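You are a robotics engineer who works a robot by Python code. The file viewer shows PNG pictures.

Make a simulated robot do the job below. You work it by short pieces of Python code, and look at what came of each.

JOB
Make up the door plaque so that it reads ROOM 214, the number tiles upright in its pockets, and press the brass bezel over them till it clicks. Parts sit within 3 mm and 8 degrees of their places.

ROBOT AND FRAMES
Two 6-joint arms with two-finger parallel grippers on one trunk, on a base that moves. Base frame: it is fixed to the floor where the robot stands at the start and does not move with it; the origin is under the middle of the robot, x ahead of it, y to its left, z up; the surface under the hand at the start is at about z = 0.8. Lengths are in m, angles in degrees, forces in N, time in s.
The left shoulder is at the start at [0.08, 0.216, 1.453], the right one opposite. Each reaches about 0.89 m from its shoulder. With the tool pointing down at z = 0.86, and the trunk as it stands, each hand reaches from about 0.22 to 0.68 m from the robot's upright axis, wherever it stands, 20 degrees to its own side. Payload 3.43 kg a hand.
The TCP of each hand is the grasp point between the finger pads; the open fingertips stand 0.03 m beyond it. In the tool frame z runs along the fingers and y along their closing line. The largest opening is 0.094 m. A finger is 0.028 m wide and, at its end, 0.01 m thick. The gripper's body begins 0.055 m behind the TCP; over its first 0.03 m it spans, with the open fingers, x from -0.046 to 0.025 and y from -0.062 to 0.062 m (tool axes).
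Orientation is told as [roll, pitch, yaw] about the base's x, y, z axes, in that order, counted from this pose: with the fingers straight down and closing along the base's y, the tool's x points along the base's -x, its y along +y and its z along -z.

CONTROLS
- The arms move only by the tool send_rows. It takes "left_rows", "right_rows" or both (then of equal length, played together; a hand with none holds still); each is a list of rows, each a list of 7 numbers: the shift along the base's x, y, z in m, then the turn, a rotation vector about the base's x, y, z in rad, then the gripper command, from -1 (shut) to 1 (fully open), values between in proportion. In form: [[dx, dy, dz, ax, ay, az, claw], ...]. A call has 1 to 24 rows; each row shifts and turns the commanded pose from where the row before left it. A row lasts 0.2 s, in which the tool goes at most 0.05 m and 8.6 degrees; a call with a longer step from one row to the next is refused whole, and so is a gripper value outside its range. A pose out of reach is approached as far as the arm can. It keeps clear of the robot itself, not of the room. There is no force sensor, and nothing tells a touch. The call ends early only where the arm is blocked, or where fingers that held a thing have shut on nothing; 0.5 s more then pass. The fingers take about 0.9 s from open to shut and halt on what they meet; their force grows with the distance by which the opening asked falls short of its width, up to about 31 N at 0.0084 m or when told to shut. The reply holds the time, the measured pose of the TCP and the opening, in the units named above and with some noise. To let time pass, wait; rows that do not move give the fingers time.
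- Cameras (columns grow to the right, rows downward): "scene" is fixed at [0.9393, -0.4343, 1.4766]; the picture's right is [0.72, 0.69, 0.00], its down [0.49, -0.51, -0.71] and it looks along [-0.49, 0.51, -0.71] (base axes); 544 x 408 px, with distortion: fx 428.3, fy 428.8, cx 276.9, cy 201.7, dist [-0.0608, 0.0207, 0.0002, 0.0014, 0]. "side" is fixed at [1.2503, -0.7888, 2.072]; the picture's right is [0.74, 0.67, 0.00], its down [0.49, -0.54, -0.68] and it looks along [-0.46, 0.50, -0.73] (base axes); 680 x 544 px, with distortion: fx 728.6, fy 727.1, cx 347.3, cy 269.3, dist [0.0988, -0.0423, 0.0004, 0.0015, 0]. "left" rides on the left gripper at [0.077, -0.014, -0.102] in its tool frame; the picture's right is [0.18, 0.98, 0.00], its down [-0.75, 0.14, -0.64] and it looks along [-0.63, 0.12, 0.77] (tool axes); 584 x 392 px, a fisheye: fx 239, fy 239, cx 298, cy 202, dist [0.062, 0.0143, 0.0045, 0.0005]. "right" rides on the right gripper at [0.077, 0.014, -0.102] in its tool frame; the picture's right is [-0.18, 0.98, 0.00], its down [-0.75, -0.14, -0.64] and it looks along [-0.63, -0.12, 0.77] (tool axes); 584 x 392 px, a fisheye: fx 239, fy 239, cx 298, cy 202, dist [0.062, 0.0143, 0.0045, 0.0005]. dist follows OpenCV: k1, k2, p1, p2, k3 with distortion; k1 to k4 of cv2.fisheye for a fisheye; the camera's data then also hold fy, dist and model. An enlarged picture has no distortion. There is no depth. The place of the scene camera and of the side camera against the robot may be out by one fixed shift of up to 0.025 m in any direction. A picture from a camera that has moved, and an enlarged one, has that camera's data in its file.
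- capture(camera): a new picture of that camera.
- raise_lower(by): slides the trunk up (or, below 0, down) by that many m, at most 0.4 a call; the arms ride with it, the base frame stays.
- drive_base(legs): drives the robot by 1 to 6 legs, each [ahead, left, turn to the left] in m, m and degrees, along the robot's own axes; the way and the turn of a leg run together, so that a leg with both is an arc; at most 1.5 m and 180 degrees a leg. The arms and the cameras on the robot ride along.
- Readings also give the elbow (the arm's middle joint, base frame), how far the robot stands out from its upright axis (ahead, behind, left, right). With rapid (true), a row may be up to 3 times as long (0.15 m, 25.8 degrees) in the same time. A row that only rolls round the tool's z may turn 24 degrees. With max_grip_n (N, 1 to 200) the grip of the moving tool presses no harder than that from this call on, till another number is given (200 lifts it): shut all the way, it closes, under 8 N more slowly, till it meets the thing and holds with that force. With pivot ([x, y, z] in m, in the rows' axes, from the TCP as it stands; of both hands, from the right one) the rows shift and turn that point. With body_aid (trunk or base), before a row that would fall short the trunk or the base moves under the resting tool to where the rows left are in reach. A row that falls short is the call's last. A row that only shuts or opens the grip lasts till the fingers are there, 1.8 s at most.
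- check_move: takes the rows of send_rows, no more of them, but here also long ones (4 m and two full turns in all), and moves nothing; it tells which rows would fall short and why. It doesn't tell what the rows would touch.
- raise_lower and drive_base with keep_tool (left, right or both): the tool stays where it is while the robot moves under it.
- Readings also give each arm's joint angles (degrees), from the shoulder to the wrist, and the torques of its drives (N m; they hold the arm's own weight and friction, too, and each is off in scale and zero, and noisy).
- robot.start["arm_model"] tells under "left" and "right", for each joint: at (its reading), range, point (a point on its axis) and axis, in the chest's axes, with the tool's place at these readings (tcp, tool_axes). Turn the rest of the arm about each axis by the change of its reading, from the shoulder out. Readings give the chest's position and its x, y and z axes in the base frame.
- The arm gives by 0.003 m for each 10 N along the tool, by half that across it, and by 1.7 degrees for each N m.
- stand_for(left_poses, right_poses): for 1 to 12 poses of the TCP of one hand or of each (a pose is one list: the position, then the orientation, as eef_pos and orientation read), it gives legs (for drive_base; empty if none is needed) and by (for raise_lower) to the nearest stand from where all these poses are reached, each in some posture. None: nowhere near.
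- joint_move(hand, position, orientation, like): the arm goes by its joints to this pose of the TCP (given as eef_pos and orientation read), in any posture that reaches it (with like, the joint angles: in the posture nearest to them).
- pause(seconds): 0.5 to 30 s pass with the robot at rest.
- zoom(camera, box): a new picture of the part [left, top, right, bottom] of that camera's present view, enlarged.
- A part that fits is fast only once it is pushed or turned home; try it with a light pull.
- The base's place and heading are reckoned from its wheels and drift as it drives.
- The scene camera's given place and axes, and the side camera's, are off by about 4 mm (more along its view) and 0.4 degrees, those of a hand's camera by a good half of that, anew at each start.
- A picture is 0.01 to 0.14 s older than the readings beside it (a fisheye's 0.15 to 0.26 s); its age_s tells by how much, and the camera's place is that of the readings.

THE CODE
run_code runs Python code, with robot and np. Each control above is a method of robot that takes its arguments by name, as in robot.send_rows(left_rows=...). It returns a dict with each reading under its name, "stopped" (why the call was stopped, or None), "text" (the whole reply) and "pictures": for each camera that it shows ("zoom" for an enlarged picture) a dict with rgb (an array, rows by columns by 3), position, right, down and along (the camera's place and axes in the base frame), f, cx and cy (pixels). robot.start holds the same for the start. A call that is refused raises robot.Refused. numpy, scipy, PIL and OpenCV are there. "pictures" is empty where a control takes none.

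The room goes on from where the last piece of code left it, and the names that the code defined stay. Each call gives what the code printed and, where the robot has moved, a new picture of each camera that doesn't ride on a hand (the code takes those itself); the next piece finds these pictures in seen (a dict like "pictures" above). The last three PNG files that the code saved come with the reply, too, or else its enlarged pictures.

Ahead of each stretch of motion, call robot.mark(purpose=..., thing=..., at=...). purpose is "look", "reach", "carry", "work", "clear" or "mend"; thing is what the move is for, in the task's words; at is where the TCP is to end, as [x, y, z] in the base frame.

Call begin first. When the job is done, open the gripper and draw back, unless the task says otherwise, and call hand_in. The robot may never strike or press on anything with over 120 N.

Request:
begin()

```text
The code runs in /workdir/runs/start0.
t: 0.0
left_eef_pos: [0.5386, 0.3674, 1.0216]
left_orientation: [-0.1, -0.1, 0.0]
left_finger_gap: 0.0938
left_joint angles: [18.3, 23.0, 0.0, 90.4, 0.0, -113.4, -18.3]
left_joint torques: [0.07, 22.37, 0.04, 8.0, -0.04, -0.14, -0.23]
left_elbow: [0.2483, 0.2725, 1.1335]
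right_eef_pos: [0.5296, -0.117, 1.0195]
right_orientation: [0.1, -0.1, -0.1]
right_finger_gap: 0.0938
right_joint angles: [-12.5, 19.5, 0.0, 95.8, 0.0, -115.2, 12.5]
right_joint torques: [0.11, 11.44, -0.35, 5.26, 0.04, -0.14, 0.01]
right_elbow: [0.2324, -0.1824, 1.123]
trunk travel left (down, up): [-0.784, 0.056]
robot x, y, heading: [-0.0017, -0.0002, 0.1]
stands out: [0.587, 0.332, 0.429, 0.304]
chest position: [0.0004, -0.001, 1.4526]
chest axes: [[1.0, 0.0, -0.0003], [0.0, 1.0, -0.0001], [0.0003, 0.0001, 1.0]]
at 0 s; pictures: scene, side
```

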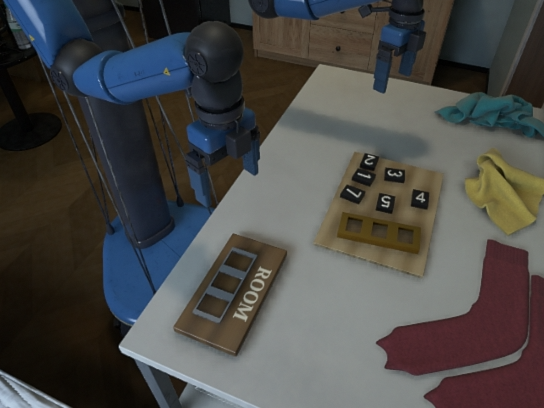

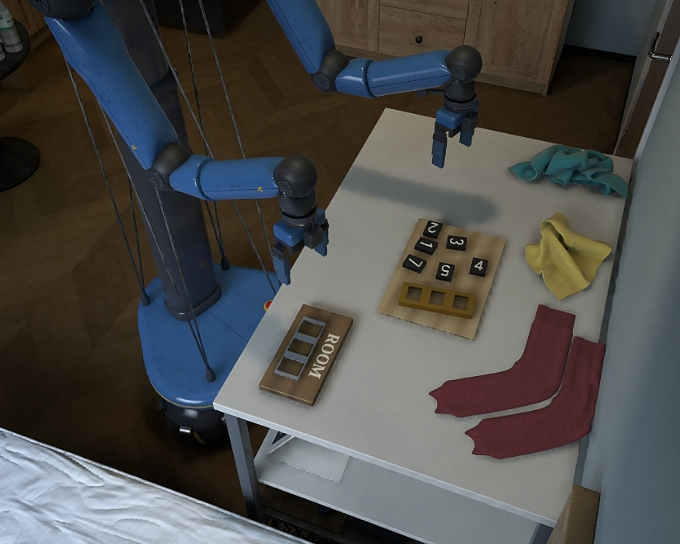

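```python
from PIL import Image
import cv2, json
print(robot.start.keys())
print(robot.start['arm_model'])
for k,p in robot.start['pictures'].items():
    print(k,{a:b for a,b in p.items() if a!='rgb'})
def sv(p,name):
    Image.fromarray(p['rgb']).save(name)
z1=robot.zoom(camera='scene',box=[160,220,310,370]);p1=z1['pictures']['zoom']
z2=robot.zoom(camera='scene',box=[305,140,455,290]);p2=z2['pictures']['zoom']
print({a:b for a,b in p1.items() if a!='rgb'},p1['rgb'].shape)
sv(p1,'z1.png');sv(p2,'z2.png')
```

```text
dict_keys(['stopped', 'text', 't', 'left_eef_pos', 'left_orientation', 'left_finger_gap', 'left_joint angles', 'left_joint torques', 'left_elbow', 'right_eef_pos', 'right_orientation', 'right_finger_gap', 'right_joint angles', 'right_joint torques', 'right_elbow', 'trunk travel left (down, up)', 'robot x, y, heading', 'stands out', 'chest position', 'chest axes', 'pictures', 'arm_model'])
{'left': {'at': [18.32, 23.03, 0.0, 90.39, 0.0, -113.42, -18.33], 'range': [[-107.0, 107.0], [-66.0, 124.0], [0.0, 0.0], [2.0, 147.0], [-164.0, 164.0], [-115.0, 115.0], [-172.0, 172.0]], 'point': [[0.0796, 0.2155, 0.1021], [0.0796, 0.2155, 0.0002], [0.12, 0.2289, -0.0998], [0.2466, 0.2708, -0.3188], [0.3491, 0.3048, -0.3124], [0.5372, 0.3671, -0.2265], [0.5372, 0.3671, -0.2965]], 'axis': [[-0.0003, -0.0001, 1.0], [0.3144, -0.9493, 0.0], [0.0, 0.0, 0.0], [0.3144, -0.9493, 0.0], [-0.871, -0.2885, -0.3976], [0.3144, -0.9493, 0.0], [-0.0001, -0.0001, 1.0]], 'slides': [False, False, False, False, False, False, False], 'tcp': [0.5372, 0.3671, -0.4315], 'tool_axes': [[-1.0, 0.0, -0.0001], [0.0, 1.0, 0.0001], [0.0001, 0.0001, -1.0]]}, 'right': {'at': [-12.45, 19.47, 0.0, 95.78, 0.0, -115.17, 12.46], 'range': [[-107.0, 107.0], [-66.0, 124.0], [0.0, 0.0], [2.0, 147.0], [-164.0, 164.0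], [-115.0, 115.0], [-172.0, 172.0]], 'point': [[0.0796, -0.2157, 0.1021], [0.0796, -0.2157, 0.0002], [0.115, -0.2079, -0.1023], [0.2317, -0.1821, -0.3291], [0.3369, -0.1589, -0.3192], [0.5276, -0.1168, -0.2271], [0.5277, -0.1168, -0.2971]], 'axis': [[0.0003, 0.0001, -1.0], [0.2157, -0.9765, 0.0], [0.0, 0.0, 0.0], [0.2157, -0.9765, 0.0], [0.8831, 0.195, 0.4268], [0.2156, -0.9765, 0.0], [0.0017, 0.0003, -1.0]], 'slides': [False, False, False, False, False, False, False], 'tcp': [0.5279, -0.1167, -0.4321], 'tool_axes': [[-1.0, 0.0, -0.0017], [0.0, 1.0, 0.0003], [0.0017, 0.0003, -1.0]]}}
scene {'position': array([ 0.9393, -0.4343,  1.4766]), 'right': array([0.7231, 0.6907, 0.    ]), 'down': array([ 0.4874, -0.5102, -0.7086]), 'along': array([-0.4894,  0.5124, -0.7056]), 'f': 428.3, 'cx': 276.9, 'cy': 201.7, 'fy': 428.8, 'dist': array([-0.0608,  0.0207,  0.0002,  0.0014,  0.    ]), 'model': 'radial', 'age_s': 0.042}
right {'position': array([ 0.4507, -0.1011,  1.1215]), 'right': array([1.839e-01, 9.829e-01, 1.000e-04]), 'down': array([ 0.7519, -0.1408,  0.6441]), 'along': array([ 0.6331, -0.1183, -0.765 ]), 'f': 239.0, 'cx': 298.0, 'cy': 202.0, 'fy': 239.0, 'dist': array([0.062 , 0.0143, 0.0045, 0.0005]), 'model': 'fisheye', 'age_s': 0.188}
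left {'position': array([0.4625, 0.3532, 1.1233]), 'right': array([-1.847e-01,  9.828e-01,  4.000e-04]), 'down': array([0.7535, 0.1414, 0.6421]), 'along': array([ 0.631 ,  0.1189, -0.7666]), 'f': 239.0, 'cx': 298.0, 'cy': 202.0, 'fy': 239.0, 'dist': array([0.062 , 0.0143, 0.0045, 0.0005]), 'model': 'fisheye', 'age_s': 0.227}
side {'position': array([ 1.2503, -0.7888,  2.072 ]), 'right': array([0.7414, 0.6711, 0.    ]), 'down': array([ 0.4925, -0.5441, -0.6793]), 'along': array([-0.4559,  0.5036, -0.7339]), 'f': 728.6, 'cx': 347.3, 'cy': 269.3, 'fy': 727.1, 'dist': array([ 0.0988, -0.0423,  0.0004,  0.0015,  0.    ]), 'model': 'radial', 'age_s': 0.041}
{'position': array([ 0.9393, -0.4343,  1.4766]), 'right': array([0.7231, 0.6907, 0.    ]), 'down': array([ 0.4874, -0.5102, -0.7086]), 'along': array([-0.4894,  0.5124, -0.7056]), 'f': 1153.0, 'cx': 386.7, 'cy': -49.3, 'age_s': 0.042} (410, 544, 3)
at 0 s; pictures: z1.png, z2.png
```

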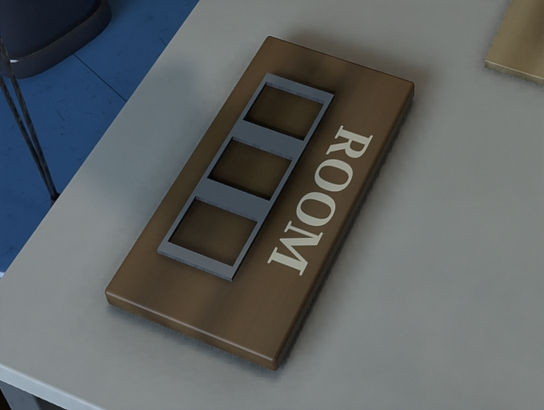

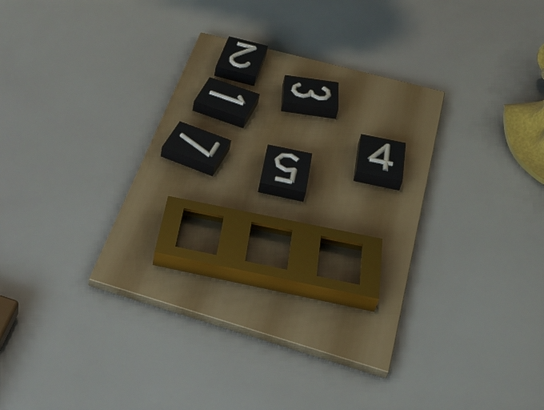

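```python
P={}
def Z(cam,box,name):
    p=robot.zoom(camera=cam,box=box)['pictures']['zoom'];P[name]=p;sv(p,name+'.png');return p
def C(cam,name):
    p=robot.capture(camera=cam)['pictures'][cam];P[name]=p;sv(p,name+'.png');return p
P['z1']=p1;P['z2']=p2
Z('side',[245,295,370,415],'s1');Z('side',[370,210,510,345],'s2');C('right','r0')
for n in ['s1','s2']: print({a:b for a,b in P[n].items() if a!='rgb'},P[n]['rgb'].shape)
```

```text
{'position': array([ 1.2503, -0.7888,  2.072 ]), 'right': array([0.7414, 0.6711, 0.    ]), 'down': array([ 0.4925, -0.5441, -0.6793]), 'along': array([-0.4559,  0.5036, -0.7339]), 'f': 3320.5, 'cx': 520.9, 'cy': -117.3, 'age_s': 0.041} (545, 680, 3)
{'position': array([ 1.2503, -0.7888,  2.072 ]), 'right': array([0.7414, 0.6711, 0.    ]), 'down': array([ 0.4925, -0.5441, -0.6793]), 'along': array([-0.4559,  0.5036, -0.7339]), 'f': 2939.9, 'cx': -32.1, 'cy': 239.5, 'age_s': 0.041} (545, 680, 3)
at 0 s; pictures: s1.png, s2.png, r0.png
```

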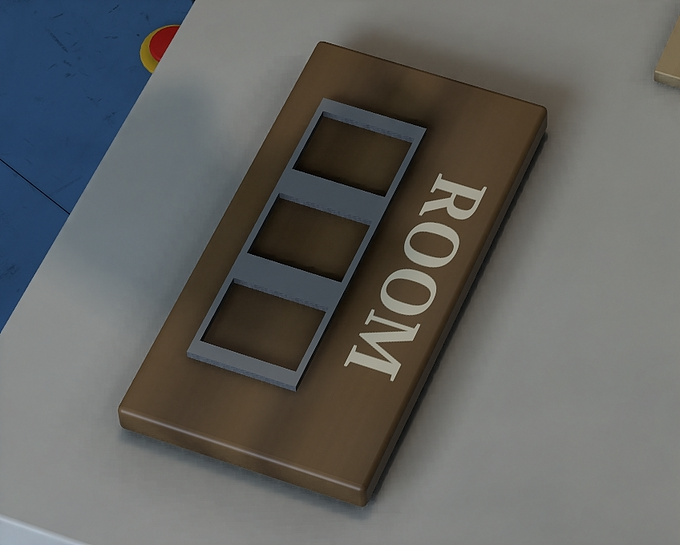

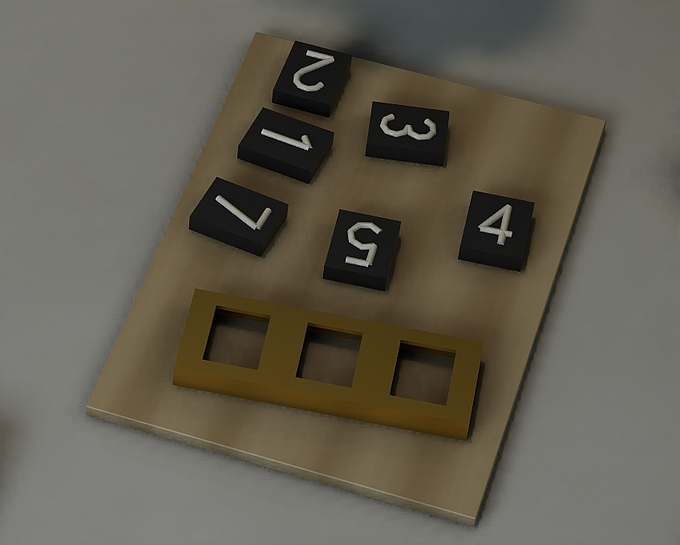

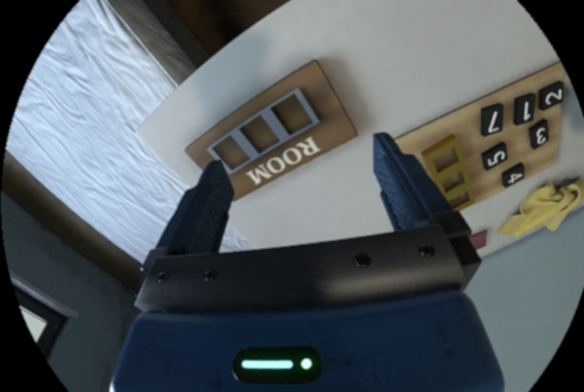

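```python
Z('right',[175,50,370,210],'r1');Z('right',[390,50,584,220],'r2');C('left','l0')
for n in ['r1','r2']: print({a:b for a,b in P[n].items() if a!='rgb'},P[n]['rgb'].shape)
```

```text
{'position': array([ 0.4507, -0.1011,  1.1215]), 'right': array([1.839e-01, 9.829e-01, 1.000e-04]), 'down': array([ 0.7519, -0.1408,  0.6441]), 'along': array([ 0.6331, -0.1183, -0.765 ]), 'f': 599.9, 'cx': 375.5, 'cy': 513.3, 'age_s': 0.188} (584, 584, 3)
{'position': array([ 0.4507, -0.1011,  1.1215]), 'right': array([1.839e-01, 9.829e-01, 1.000e-04]), 'down': array([ 0.7519, -0.1408,  0.6441]), 'along': array([ 0.6331, -0.1183, -0.765 ]), 'f': 257.9, 'cx': 30.8, 'cy': 552.9, 'age_s': 0.188} (584, 584, 3)
at 0 s; pictures: r1.png, r2.png, l0.png
```

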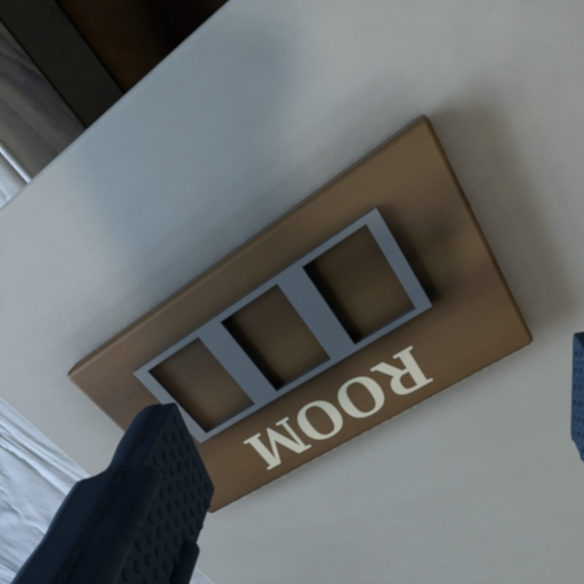

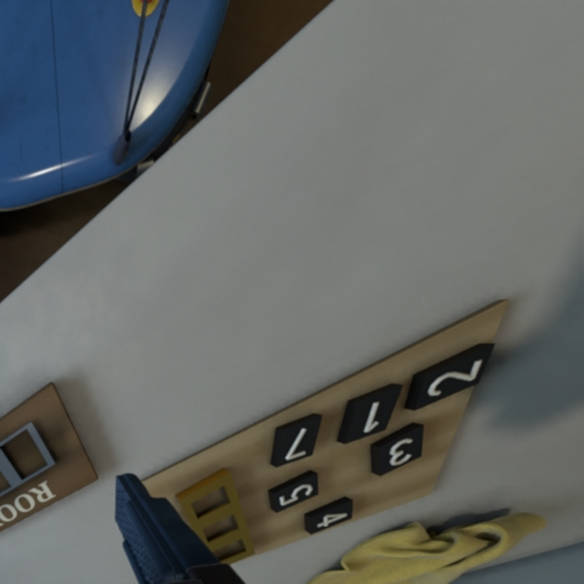

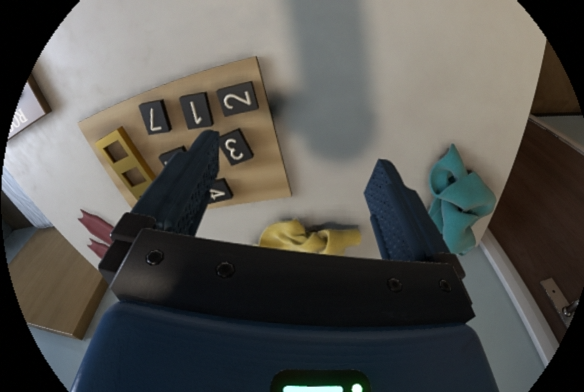

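```python
Z('left',[125,45,300,215],'l1')
Z('side',[392,215,472,285],'s3');Z('scene',[335,145,415,215],'z3')
def ray(p,uv):
    u,v=uv
    if 'model' in p:
        K=np.array([[p['f'],0,p['cx']],[0,p['fy'],p['cy']],[0,0,1]])
        pt=np.array([[[u,v]]],float)
        if p['model']=='fisheye': x,y=cv2.fisheye.undistortPoints(pt,K,np.array(p['dist']))[0,0]
        else: x,y=cv2.undistortPoints(pt,K,np.array(p['dist']))[0,0]
    else: x,y=(u-p['cx'])/p['f'],(v-p['cy'])/p['f']
    d=x*np.array(p['right'])+y*np.array(p['down'])+np.array(p['along'])
    return np.array(p['position']),d/np.linalg.norm(d)
def onz(p,uv,z):
    o,d=ray(p,uv);return o+d*(z-o[2])/d[2]
def proj(p,X):
    X=np.atleast_2d(X)-np.array(p['position'])
    c=np.stack([X@p['right'],X@p['down'],X@p['along']],-1)
    if 'model' in p:
        K=np.array([[p['f'],0,p['cx']],[0,p['fy'],p['cy']],[0,0,1]])
        if p['model']=='fisheye':
            r=np.hypot(c[:,0],c[:,1]);th=np.arctan2(r,c[:,2]);k=p['dist']
            td=th*(1+k[0]*th**2+k[1]*th**4+k[2]*th**6+k[3]*th**8)
            return np.stack([p['cx']+p['f']*td*c[:,0]/r,p['cy']+p['fy']*td*c[:,1]/r],-1)
        return cv2.projectPoints(c,np.zeros(3),np.zeros(3),K,np.array(p['dist']))[0][:,0]
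    return np.stack([p['cx']+p['f']*c[:,0]/c[:,2],p['cy']+p['f']*c[:,1]/c[:,2]],-1)
def tri(obs):
    A=np.zeros((3,3));b=np.zeros(3);rs=[]
    for n,uv in obs:
        o,d=ray(P[n],uv);M=np.eye(3)-np.outer(d,d);A+=M;b+=M@o;rs.append((o,M))
    X=np.linalg.solve(A,b)
    return X,[round(float(np.linalg.norm(M@(X-o))*1000),1) for o,M in rs]
def ortho(p,z,xr,yr,res=0.0004):
    # image: up=+x, left=+y
    xs=np.arange(xr[1],xr[0],-res);ys=np.arange(yr[1],yr[0],-res)
    X,Y=np.meshgrid(xs,ys,indexing='ij')
    uv=proj(p,np.stack([X.ravel(),Y.ravel(),np.full(X.size,z)],-1)).reshape(X.shape+(2,)).astype(np.float32)
    return cv2.remap(p['rgb'],uv[...,0],uv[...,1],cv2.INTER_CUBIC)
```

```text
at 0 s; pictures: l1.png, s3.png, z3.png
```

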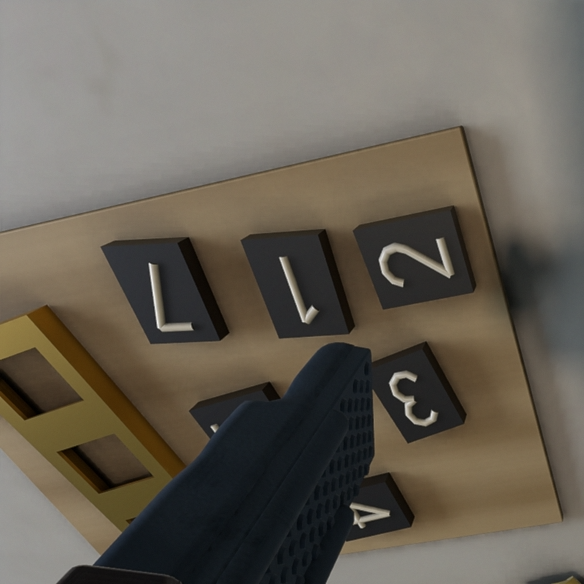

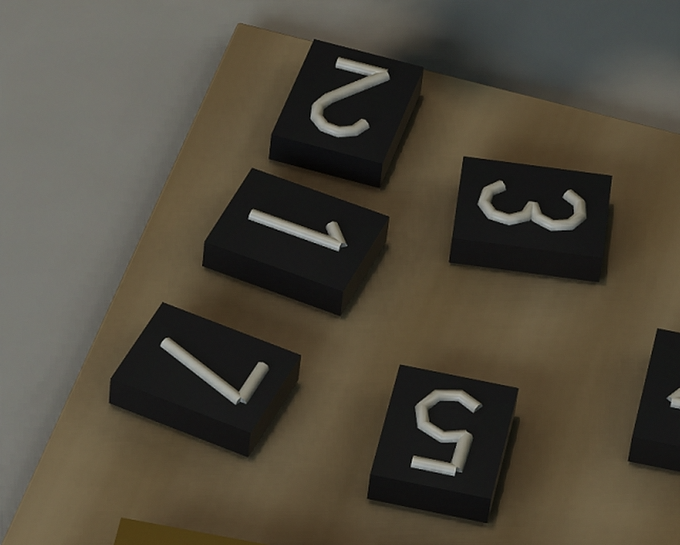

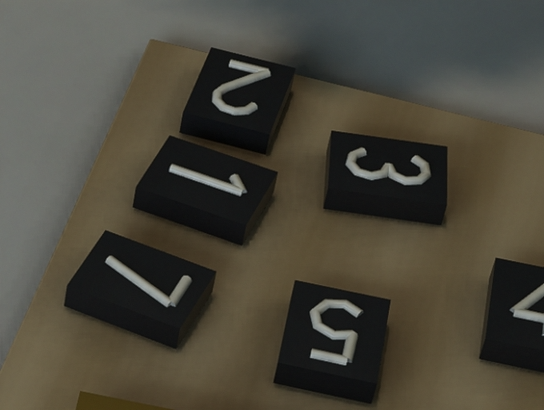

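```python
F={
'bA':[('l1',(461,127)),('r2',(507,300)),('s3',(238,24)),('z3',(150,40))],
'bB':[('l1',(560,522)),('r2',(433,493)),('s2',(605,121)),('z2',(444,92))],
'f1':[('r1',(376,208)),('s1',(324,97)),('z1',(267,73))],
'f2':[('r1',(432,305)),('s1',(427,128)),('z1',(334,93))],
'f4':[('r1',(134,373)),('s1',(187,352)),('z1',(157,250))],
'7e':[('l1',(153,264)),('r2',(305,429)),('s3',(163,343)),('z3',(108,261))],
'1e':[('l1',(283,257)),('r2',(376,402)),('s3',(250,214)),('z3',(170,168))],
'2e':[('l1',(450,276)),('s3',(337,63)),('z3',(229,64))],
}
for k,v in F.items():
    h=[o for o in v if o[0][0] in 'lr'];f=[o for o in v if o[0][0] in 'sz']
    print(k,'hand',tri(h) if len(h)>1 else None,'fixed',tri(f),'all',tri(v))
```

```text
bA hand (array([0.50277153, 0.30878356, 0.80946542]), [0.5, 0.5]) fixed (array([0.44535791, 0.38765244, 0.74306519]), [4.1, 4.1]) all (array([0.49863603, 0.30800594, 0.81906616]), [3.2, 8.2, 11.8, 4.1])
bB hand (array([0.70406688, 0.38690035, 0.81476965]), [2.6, 2.6]) fixed (array([0.68231513, 0.42971089, 0.78389509]), [6.2, 6.2]) all (array([0.69929277, 0.38602546, 0.82090812]), [2.6, 6.1, 10.4, 5.1])
f1 hand None fixed (array([ 0.50320747, -0.1047855 ,  0.82139577]), [6.0, 6.0]) all (array([ 0.51477569, -0.11374453,  0.8393527 ]), [1.0, 6.0, 6.1])
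f2 hand None fixed (array([ 0.58078897, -0.1115832 ,  0.87079581]), [5.1, 5.1]) all (array([ 0.56231645, -0.09417639,  0.83865021]), [0.4, 5.2, 5.1])
f4 hand None fixed (array([ 0.58157999, -0.26481637,  0.85822696]), [4.6, 4.6]) all (array([ 0.56915002, -0.25506781,  0.83402209]), [3.4, 5.6, 5.0])
7e hand (array([0.5798738 , 0.17244863, 0.82617909]), [0.6, 0.6]) fixed (array([0.52565019, 0.24698765, 0.74931557]), [5.1, 5.1]) all (array([0.57546462, 0.1732584 , 0.83266991]), [3.8, 5.6, 10.1, 4.5])
1e hand (array([0.56583428, 0.23209925, 0.82447353]), [0.8, 0.8]) fixed (array([0.51467392, 0.30476567, 0.75824236]), [4.8, 4.8]) all (array([0.56113625, 0.2327842 , 0.8324238 ]), [3.7, 7.1, 10.8, 4.1])
2e hand None fixed (array([0.49496277, 0.37583176, 0.76381024]), [4.6, 4.6]) all (array([0.54470756, 0.30454895, 0.83952007]), [12.9, 9.5, 11.0])
at 0 s; pictures: none, as the robot has not moved
```

```python
def grid(img,xr,yr,res,step=0.02):
    img=img.copy()
    for x in np.arange(np.ceil(xr[0]/step)*step,xr[1],step):
        r=int(round((xr[1]-x)/res));cv2.line(img,(0,r),(12,r),(255,255,0),1);cv2.putText(img,'%.2f'%x,(14,r+4),0,0.35,(255,255,0),1)
        for y in np.arange(np.ceil(yr[0]/step)*step,yr[1],step):
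            c=int(round((yr[1]-y)/res));cv2.circle(img,(c,r),1,(255,0,0),-1)
    for y in np.arange(np.ceil(yr[0]/step)*step,yr[1],step):
        c=int(round((yr[1]-y)/res));cv2.line(img,(c,0),(c,12),(255,255,0),1);cv2.putText(img,'%.2f'%y,(c-14,24),0,0.35,(255,255,0),1)
    return img
def gam(img,g=0.6): return (255*(img/255.)**g).astype(np.uint8)
xr=(0.48,0.82);yr=(0.05,0.40)
Image.fromarray(grid(gam(ortho(P['s2'],0.83,xr,yr)),xr,yr,0.0004)).save('o1.png')
Image.fromarray(grid(gam(ortho(P['l1'],0.823,xr,yr)),xr,yr,0.0004)).save('o2.png')
xr=(0.46,0.72);yr=(-0.32,-0.02)
Image.fromarray(grid(gam(ortho(P['r1'],0.825,xr,yr)),xr,yr,0.0004)).save('o3.png')
```

```text
at 0 s; pictures: o1.png, o2.png, o3.png
```

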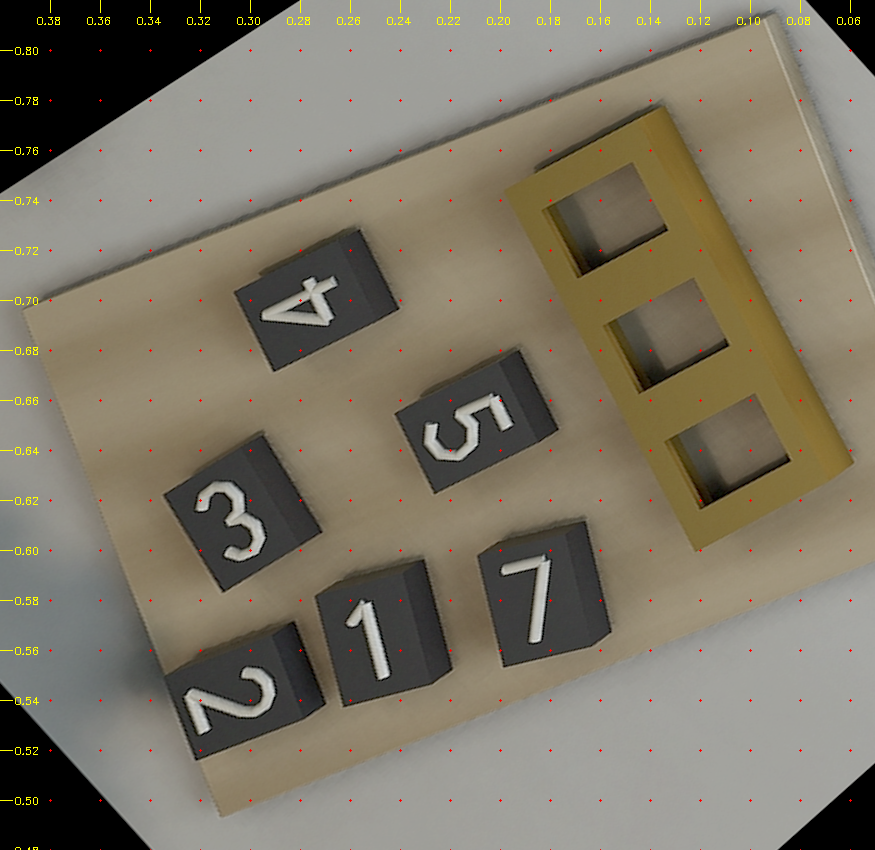

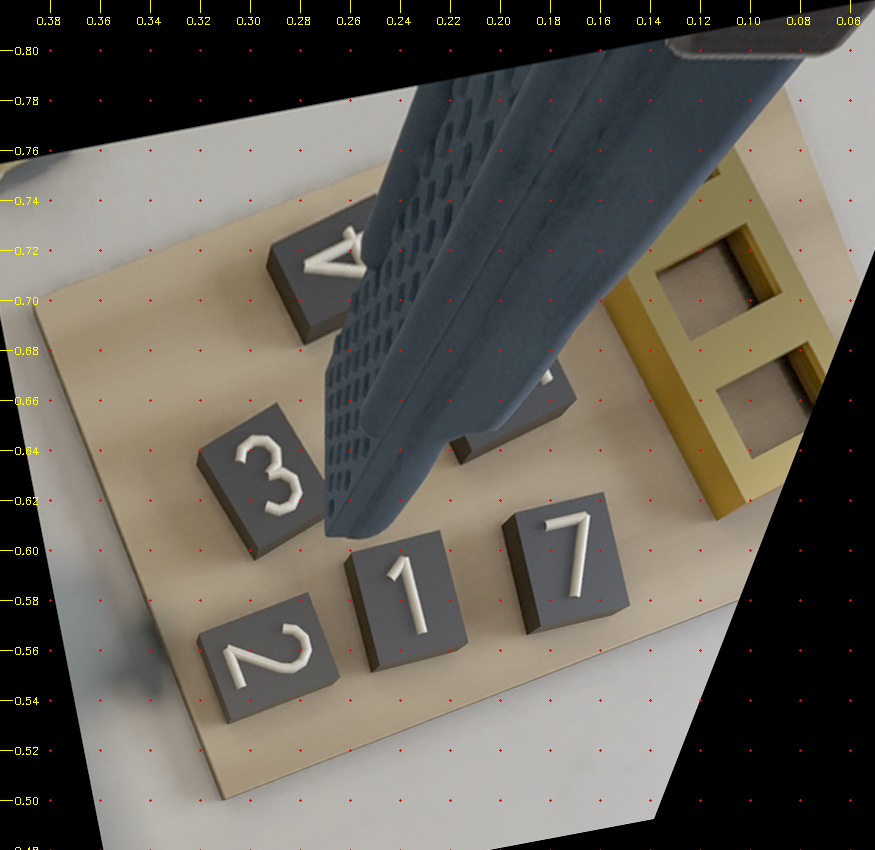

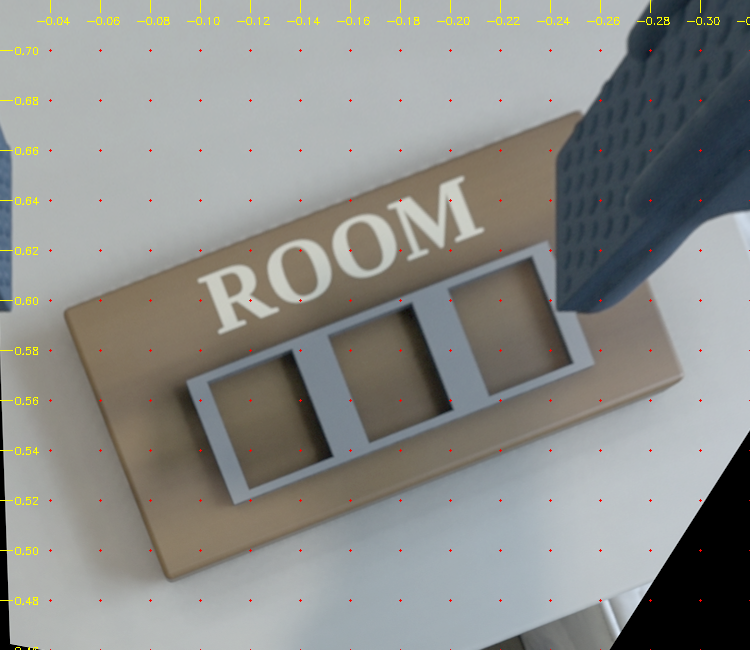

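```python
Z('scene',[330,198,428,262],'z4');Z('scene',[180,243,280,330],'z5');Z('right',[205,80,325,180],'r3')
for n in ['z4','z5','r3']:
    Image.fromarray(cv2.resize(gam(P[n]['rgb']),None,fx=2,fy=2,interpolation=cv2.INTER_CUBIC)).save(n+'.png')
print(onz(robot.start['pictures']['side'],(214,404),0.81),onz(robot.start['pictures']['side'],(386,108),0.81))
```

```text
[ 0.51551896 -0.37550034  0.81      ] [0.11459021 0.63572951 0.81      ]
at 0 s; pictures: z4.png, z5.png, r3.png
```

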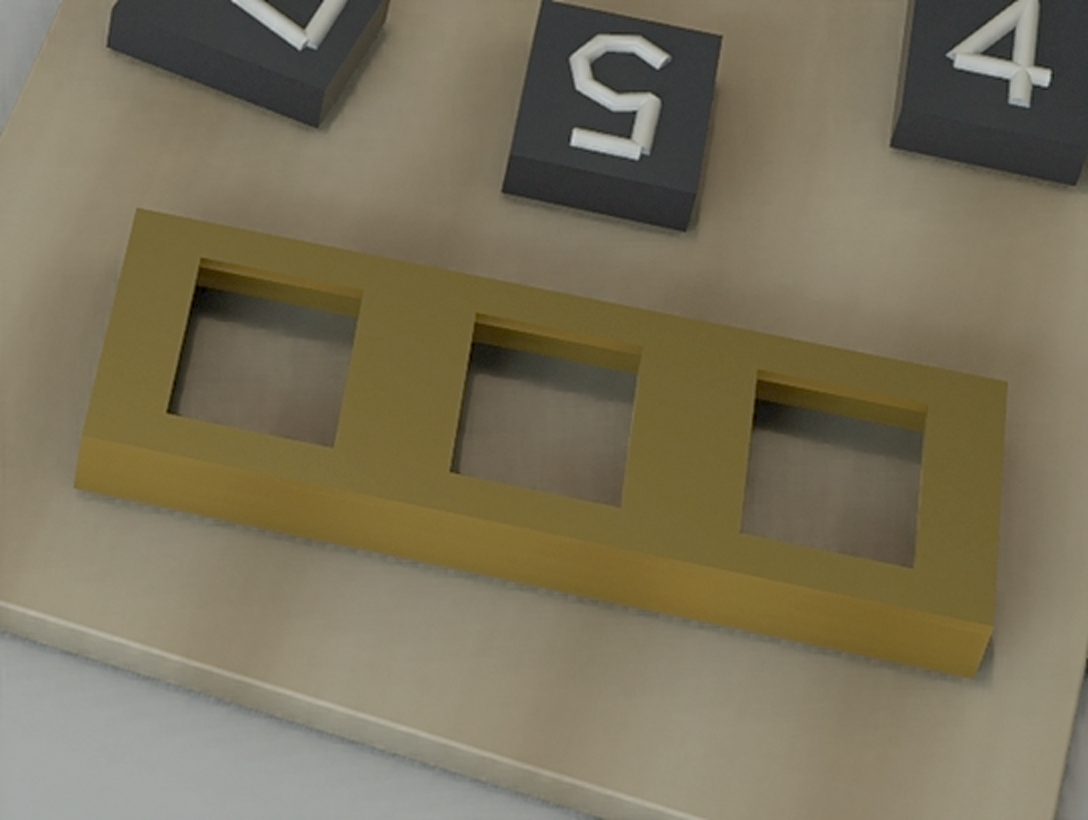

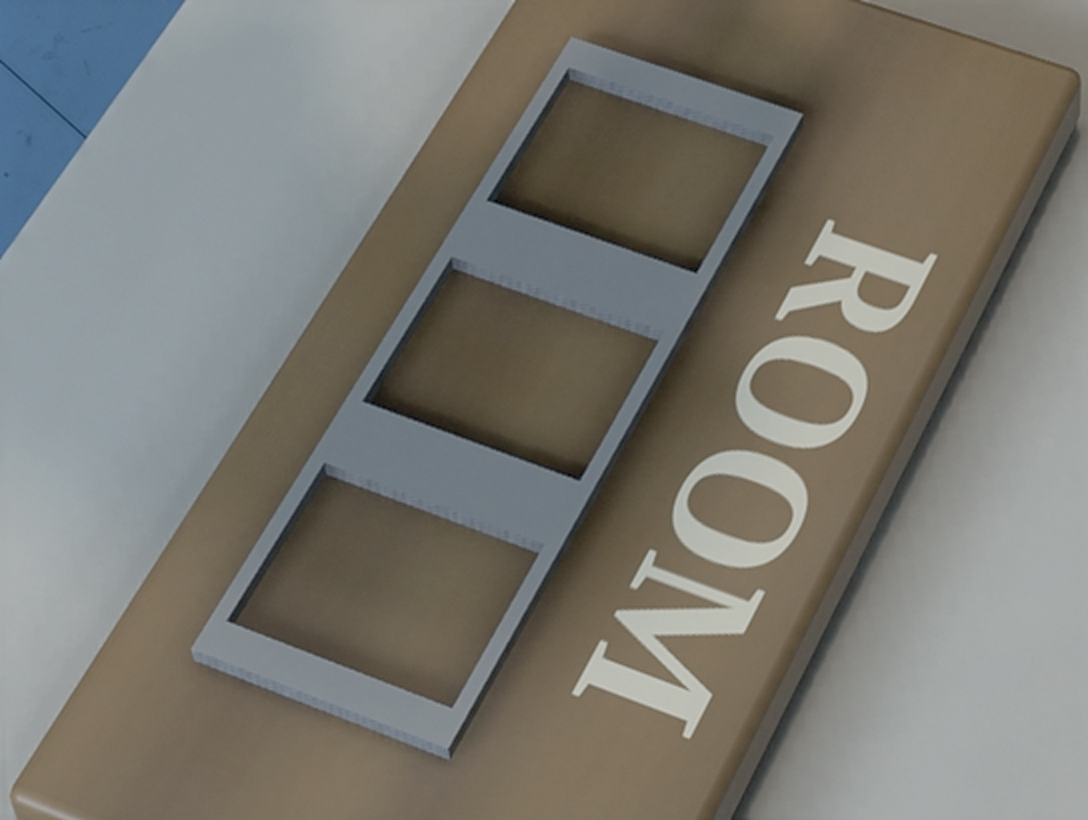

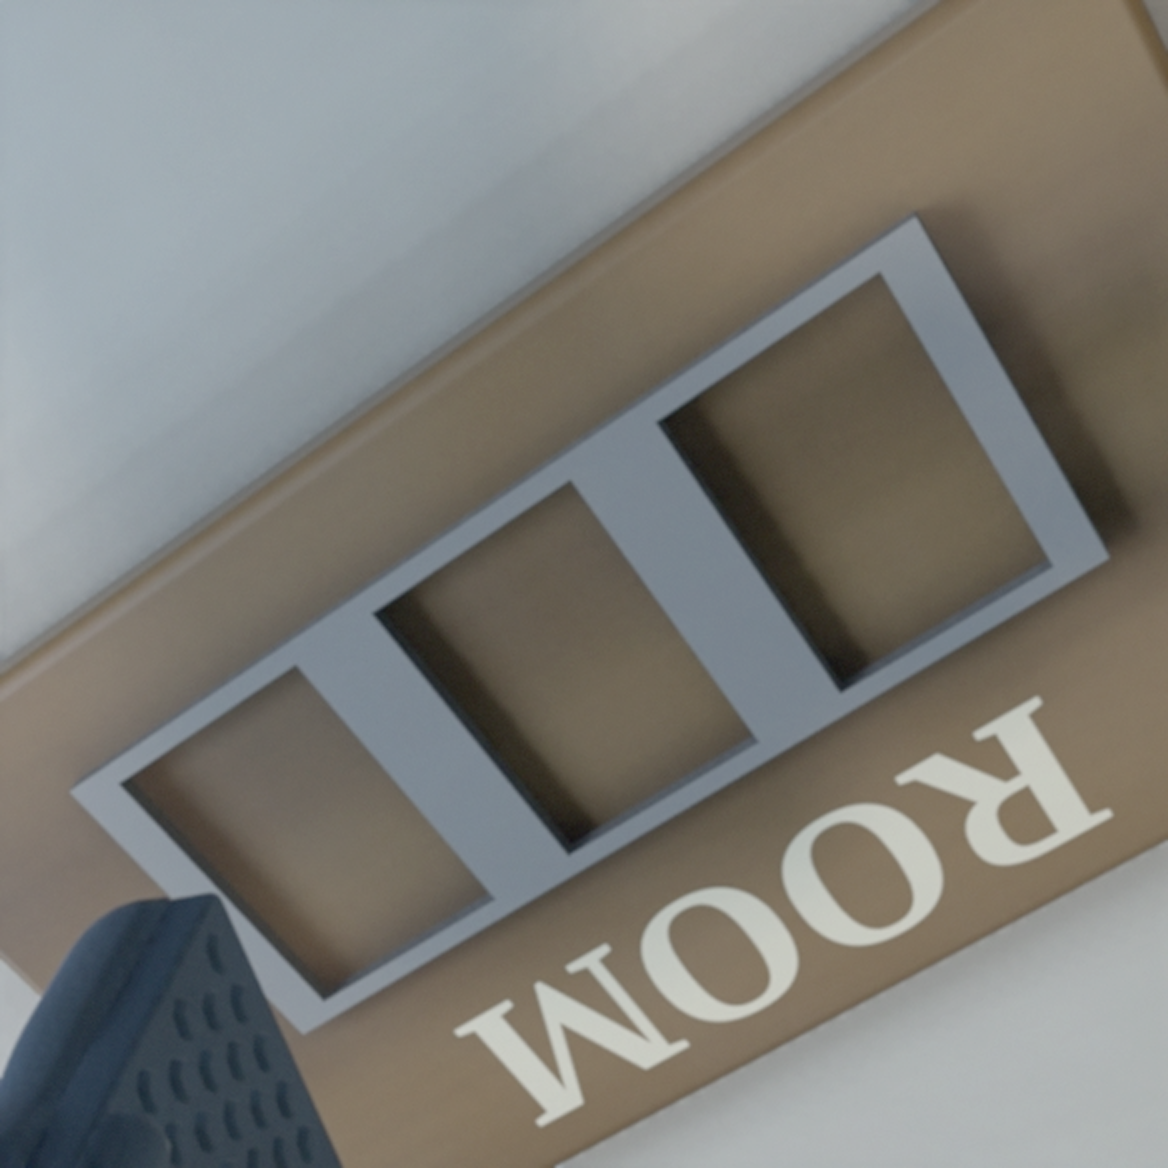

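```python
from scipy.optimize import least_squares
from scipy.spatial.transform import Rotation as Rot
from scipy.ndimage import map_coordinates, gaussian_filter
def L(x,y,th,u,v,z):
    c,s=np.cos(np.radians(th)),np.sin(np.radians(th));return np.array([x+c*u-s*v,y+s*u+c*v,z])
def corr(p,c):
    # c: shift (cam axes, m), rot (cam axes, rad)
    A=np.stack([p['right'],p['down'],p['along']],1);U,_,Vt=np.linalg.svd(A);A=U@Vt
    q=dict(p);q['position']=np.array(p['position'])+A@np.array(c[:3]);B=A@Rot.from_rotvec(c[3:6]).as_matrix()
    q['right'],q['down'],q['along']=B[:,0],B[:,1],B[:,2];return q
M=dict(fx=0.571,fy=-0.176,fth=21.,Hu=0.026,Hv=0.077,pu=0.023,pv=0.018,d=0.052,zf=0.822,hf=0.004,
 zb=0.809,tu=0.022,tv=0.017,th=0.014,
 x2=0.556,y2=0.292,a2=-69.,x1=0.579,y1=0.235,a1=14.,x4=0.712,y4=0.263,a4=116.,x7=0.597,y7=0.172,a7=13.,
 bx=0.70,by=0.12,ba=-62.,bu=0.029,bv=0.081,bh=0.018,wu=0.02,wv=0.015)
for c in 'lrsz':
    for i in range(6): M[c+'c%d'%i]=0.
def camc(m,c): return [m[c+'c%d'%i] for i in range(6)]
def fo(su,sv_,b=0): return lambda m:L(m['fx'],m['fy'],m['fth'],su*m['Hu'],sv_*m['Hv'],m['zf']-b*m['hf'])
def fp(k,su,sv_): return lambda m:L(m['fx'],m['fy'],m['fth'],su*m['pu'],k*m['d']+sv_*m['pv'],m['zf'])
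def bo(su,sv_,b=0): return lambda m:L(m['bx'],m['by'],m['ba'],su*m['bu'],sv_*m['bv'],m['zb']+(1-b)*m['bh'])
def bw(k,su,sv_): return lambda m:L(m['bx'],m['by'],m['ba'],su*m['wu'],k*m['d']+sv_*m['wv'],m['zb']+m['bh'])
def tc(t,su,sv_,b=0): return lambda m:L(m['x'+t],m['y'+t],m['a'+t],su*m['tu'],sv_*m['tv'],m['zb']+(1-b)*m['th'])
h=lambda x,y:((x-.5)/2,(y-.5)/2)
O=[]
def add(n,l,half=False):
    for f,uv in l: O.append((n,f,h(*uv) if half else uv))
add('r3',[(fo(-1,1),(917,217)),(fo(1,1),(1110,557)),(fo(1,-1),(304,1034)),(fo(-1,-1),(71,792)),
(fp(1,-1,1),(881,273)),(fp(1,1,1),(1053,567)),(fp(1,1,-1),(841,693)),(fp(1,-1,-1),(658,421)),
(fp(0,-1,1),(570,480)),(fp(0,1,1),(758,742)),(fp(0,1,-1),(569,855)),(fp(0,-1,-1),(373,612)),
(fp(-1,-1,1),(297,665)),(fp(-1,1,1),(495,899)),(fp(-1,1,-1),(324,999)),(fp(-1,-1,-1),(120,783))],True)
add('z5',[(fo(-1,1),(573,37)),(fo(1,1),(802,114)),(fo(1,-1),(448,747)),(fo(-1,-1),(192,649)),(fo(1,-1,1),(449,759)),(fo(-1,-1,1),(194,661)),
(fp(1,-1,1),(568,68)),(fp(1,1,-1),(697,272)),(fp(1,-1,-1),(487,200)),(fp(0,-1,1),(451,258)),(fp(0,1,-1),(580,480)),(fp(0,-1,-1),(363,402)),
(fp(-1,-1,1),(324,464)),(fp(-1,1,-1),(453,707)),(fp(-1,-1,-1),(229,621))],True)
add('z4',[(bo(-1,-1),(137,208)),(bo(-1,1),(1007,381)),(bo(1,1),(992,626)),(bo(1,-1),(82,435)),(bo(1,1,1),(975,678)),(bo(1,-1,1),(75,487)),
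(bw(-1,-1,-1),(201,258)),(bw(-1,-1,1),(364,290)),(bw(-1,1,1),(334,447)),(bw(-1,1,-1),(167,412)),
(bw(0,-1,-1),(476,313)),(bw(0,-1,1),(643,347)),(bw(0,1,1),(621,507)),(bw(0,1,-1),(450,472)),
(bw(1,-1,-1),(758,370)),(bw(1,-1,1),(928,405)),(bw(1,1,1),(914,568)),(bw(1,1,-1),(740,532))],True)
add('s1',[(fo(-1,1),(324,97)),(fo(1,1),(427,128)),(fo(1,-1),(296,385)),(fo(-1,-1),(187,352))])
add('s2',[(bo(-1,-1),(196,289)),(bo(-1,1),(483,341)),(bo(1,1,1),(467,440)),(bo(1,-1,1),(173,384)),(tc('4',1,1),(473,191)),(tc('4',1,-1),(535,204)),(tc('4',-1,1,1),(458,258)),(tc('4',-1,-1,1),(521,271))])
add('z2',[(tc('4',1,1),(360,134)),(tc('4',1,-1),(406,142)),(tc('4',-1,1,1),(353,180)),(tc('4',-1,-1,1),(400,190))])
add('s3',[(tc('2',-1,-1),(314,39)),(tc('2',-1,1),(423,67)),(tc('2',1,1,1),(380,187)),(tc('2',1,-1,1),(270,159)),(tc('2',1,-1),(271,134)),
(tc('1',-1,1),(253,168)),(tc('1',1,1),(389,216)),(tc('1',1,-1,1),(341,315)),(tc('1',-1,-1,1),(203,266)),(tc('1',-1,-1),(204,241)),
(tc('7',-1,1),(163,302)),(tc('7',1,1),(301,355)),(tc('7',1,-1,1),(248,457)),(tc('7',-1,-1,1),(109,403)),(tc('7',-1,-1),(110,378))])
add('z3',[(tc('2',-1,-1),(211,48)),(tc('2',-1,1),(295,67)),(tc('2',1,1,1),(268,154)),(tc('2',1,-1,1),(180,132)),
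(tc('1',-1,1),(170,136)),(tc('1',1,1),(277,172)),(tc('1',1,-1,1),(243,244)),(tc('1',-1,-1,1),(133,207)),
(tc('7',-1,1),(105,231)),(tc('7',1,1),(216,271)),(tc('7',1,-1,1),(177,348)),(tc('7',-1,-1,1),(65,306))])
add('l1',[(tc('2',-1,-1,1),(454,206)),(tc('2',-1,1,1),(476,291)),(tc('2',1,1),(385,309)),(tc('2',1,-1),(353,228)),
(tc('1',-1,-1),(241,236)),(tc('1',1,-1),(280,338)),(tc('1',-1,1,1),(326,229)),(tc('1',1,1,1),(355,329)),
(tc('7',-1,-1),(101,245)),(tc('7',1,-1),(151,344)),(tc('7',-1,1,1),(189,237)),(tc('7',1,1,1),(230,335)),
(tc('4',1,1,1),(389,472)),(tc('4',1,-1,1),(414,517))])
add('r2',[(tc('7',-1,1),(322,414)),(tc('7',1,-1),(277,467)),(tc('1',-1,1),(402,384)),(tc('1',1,1),(386,427)),(tc('2',-1,-1),(495,343))])
prior={}
for c in 'lr':
    for i in range(6): prior[c+'c%d'%i]=(0,0.0015 if i<3 else 0.0025)
for c in 'sz':
    for i in range(6): prior[c+'c%d'%i]=(0,0.015 if i<3 else 0.005)
def solve(M,free,resf,prior):
    def f(x):
        m=dict(M);m.update(zip(free,x))
        return np.concatenate([resf(m),[(m[k]-a)/s for k,(a,s) in prior.items() if k in free]])
    r=least_squares(f,[M[k] for k in free],x_scale='jac',loss='soft_l1',f_scale=2)
    m=dict(M);m.update(zip(free,r.x));sd=np.sqrt(np.diag(np.linalg.pinv(r.jac.T@r.jac,rcond=1e-16)))
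    return m,dict(zip(free,sd)),r
def resO(m):
    cs={n:corr(P[n],camc(m,n[0])) for n in set(o[0] for o in O)}
    return np.concatenate([proj(cs[n],f(m))[0]-uv for n,f,uv in O])/0.7
M,sd,r=solve(M,list(M),resO,prior)
for k in M: print(k,round(M[k],4),round(sd[k],4),end=' | ')
e=resO(M).reshape(-1,2)*.7
print();print([(O[i][0],O[i][2],e[i].round(1)) for i in range(len(O)) if np.abs(e[i]).max()>1.3],e.std())
```

```text
fx 0.5705 0.0018 | fy -0.1765 0.0017 | fth 21.2121 0.1081 | Hu 0.0263 0.0001 | Hv 0.0775 0.0004 | pu 0.0233 0.0001 | pv 0.0182 0.0001 | d 0.0516 0.0003 | zf 0.8283 0.0024 | hf 0.004 0.0004 | zb 0.8142 0.0024 | tu 0.0229 0.0001 | tv 0.0179 0.0001 | th 0.0103 0.0002 | x2 0.5564 0.0018 | y2 0.2941 0.0014 | a2 -68.9035 0.2119 | x1 0.579 0.0018 | y1 0.239 0.0013 | a1 14.4547 0.2139 | x4 0.7113 0.0021 | y4 0.2651 0.0014 | a4 116.0825 0.3706 | x7 0.5942 0.0018 | y7 0.1751 0.0012 | a7 13.3049 0.2066 | bx 0.7005 0.0021 | by 0.1199 0.0012 | ba -62.3502 0.1391 | bu 0.0299 0.0002 | bv 0.0807 0.0004 | bh 0.0143 0.0003 | wu 0.0201 0.0001 | wv 0.0153 0.0001 | lc0 0.0001 0.0014 | lc1 -0.0016 0.0014 | lc2 0.003 0.0019 | lc3 0.0034 0.0027 | lc4 0.0014 0.0023 | lc5 -0.0016 0.0021 | rc0 -0.0002 0.0014 | rc1 0.0017 0.0014 | rc2 -0.0035 0.0019 | rc3 -0.0003 0.0021 | rc4 -0.0013 0.0016 | rc5 -0.0005 0.0016 | sc0 0.0036 0.004 | sc1 0.0127 0.004 | sc2 0.0096 0.0073 | sc3 -0.0017 0.0021 | sc4 0.0005 0.0023 | sc5 0.005 0.0018 | zc0 0.0021 0.0023 | zc1 0.0039 0.0027 | zc2 -0.0032 0.0039 | zc3 0.0014 0.0018 | zc4 0.0013 0.002 | zc5 0.0019 0.0017 | 
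[('s2', (535, 204), array([ 0. , -1.5])), ('z3', (268, 154), array([-1.7, -0.3])), ('l1', (476, 291), array([ 0.7, -5.3])), ('l1', (353, 228), array([0.4, 2.9])), ('l1', (241, 236), array([0.2, 4.2])), ('l1', (355, 329), array([ 0.4, -2.9])), ('l1', (101, 245), array([-0. ,  1.4])), ('l1', (230, 335), array([-0.4, -2.4])), ('r2', (386, 427), array([-0.5,  2. ]))] 0.7342040818095283
at 0 s; pictures: none, as the robot has not moved
```

```python
def rect_edges(f): 
    c=[(1,1),(1,-1),(-1,-1),(-1,1)]
    return [(f(*c[i]),f(*c[(i+1)%4])) for i in range(4)]
def box_edges(f,m,campos,inner=False):
    # silhouette edges of a box seen from above; f(su,sv,b)
    c=[(1,1),(1,-1),(-1,-1),(-1,1)];ctr=(f(1,1,0)(m)+f(-1,-1,0)(m))/2;vis=[];E=[]
    for i in range(4):
        a,b=c[i],c[(i+1)%4];mid=(f(*a,0)(m)+f(*b,0)(m))/2
        v=np.dot(mid-ctr,campos-mid)>0;vis.append(v)
        E.append((f(*a,int(v)),f(*b,int(v))))
        if v and inner: E.append((f(*a,0),f(*b,0)))
    for i in range(4):
        if vis[i]!=vis[i-1]: E.append((f(*c[i],0),f(*c[i],1)))
    return E
def overlay(p,edges,m,s=2,g=0.55,crop=True,pts=None):
    img=cv2.resize(gam(p['rgb'],g),None,fx=s,fy=s,interpolation=cv2.INTER_CUBIC);al=[]
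    for a,b in edges:
        uv=(proj(p,[a(m),b(m)])+.5)*s-.5;al.append(uv)
        n=max(2,int(np.linalg.norm(uv[1]-uv[0])/6))
        for t in np.linspace(0,1,min(n,2000)):
            q=uv[0]*(1-t)+uv[1]*t
            if 0<=q[0]<img.shape[1]-1 and 0<=q[1]<img.shape[0]-1: img[int(round(q[1])),int(round(q[0]))]=(255,0,0)
    if pts is not None:
        for q in (np.array(pts)+.5)*s-.5: cv2.circle(img,(int(round(q[0])),int(round(q[1]))),1,(0,255,0),-1)
    if crop:
        al=np.concatenate(al);lo=np.maximum(al.min(0)-30,0).astype(int);hi=(al.max(0)+30).astype(int);img=img[lo[1]:hi[1],lo[0]:hi[0]]
    return img
def cp(n,m): return corr(P[n],camc(m,n[0]))
def tile_edges(t,n,m,inner=False): return box_edges(lambda a,b,c:tc(t,a,b,c),m,cp(n,m)['position'],inner)
for n,s in [('l1',3),('s3',2)]:
    E=sum([tile_edges(t,n,M,True) for t in '217'],[])
    Image.fromarray(overlay(cp(n,M),E,M,s)).save('ov_'+n+'.png')
```

```text
at 0 s; pictures: ov_l1.png, ov_s3.png
```

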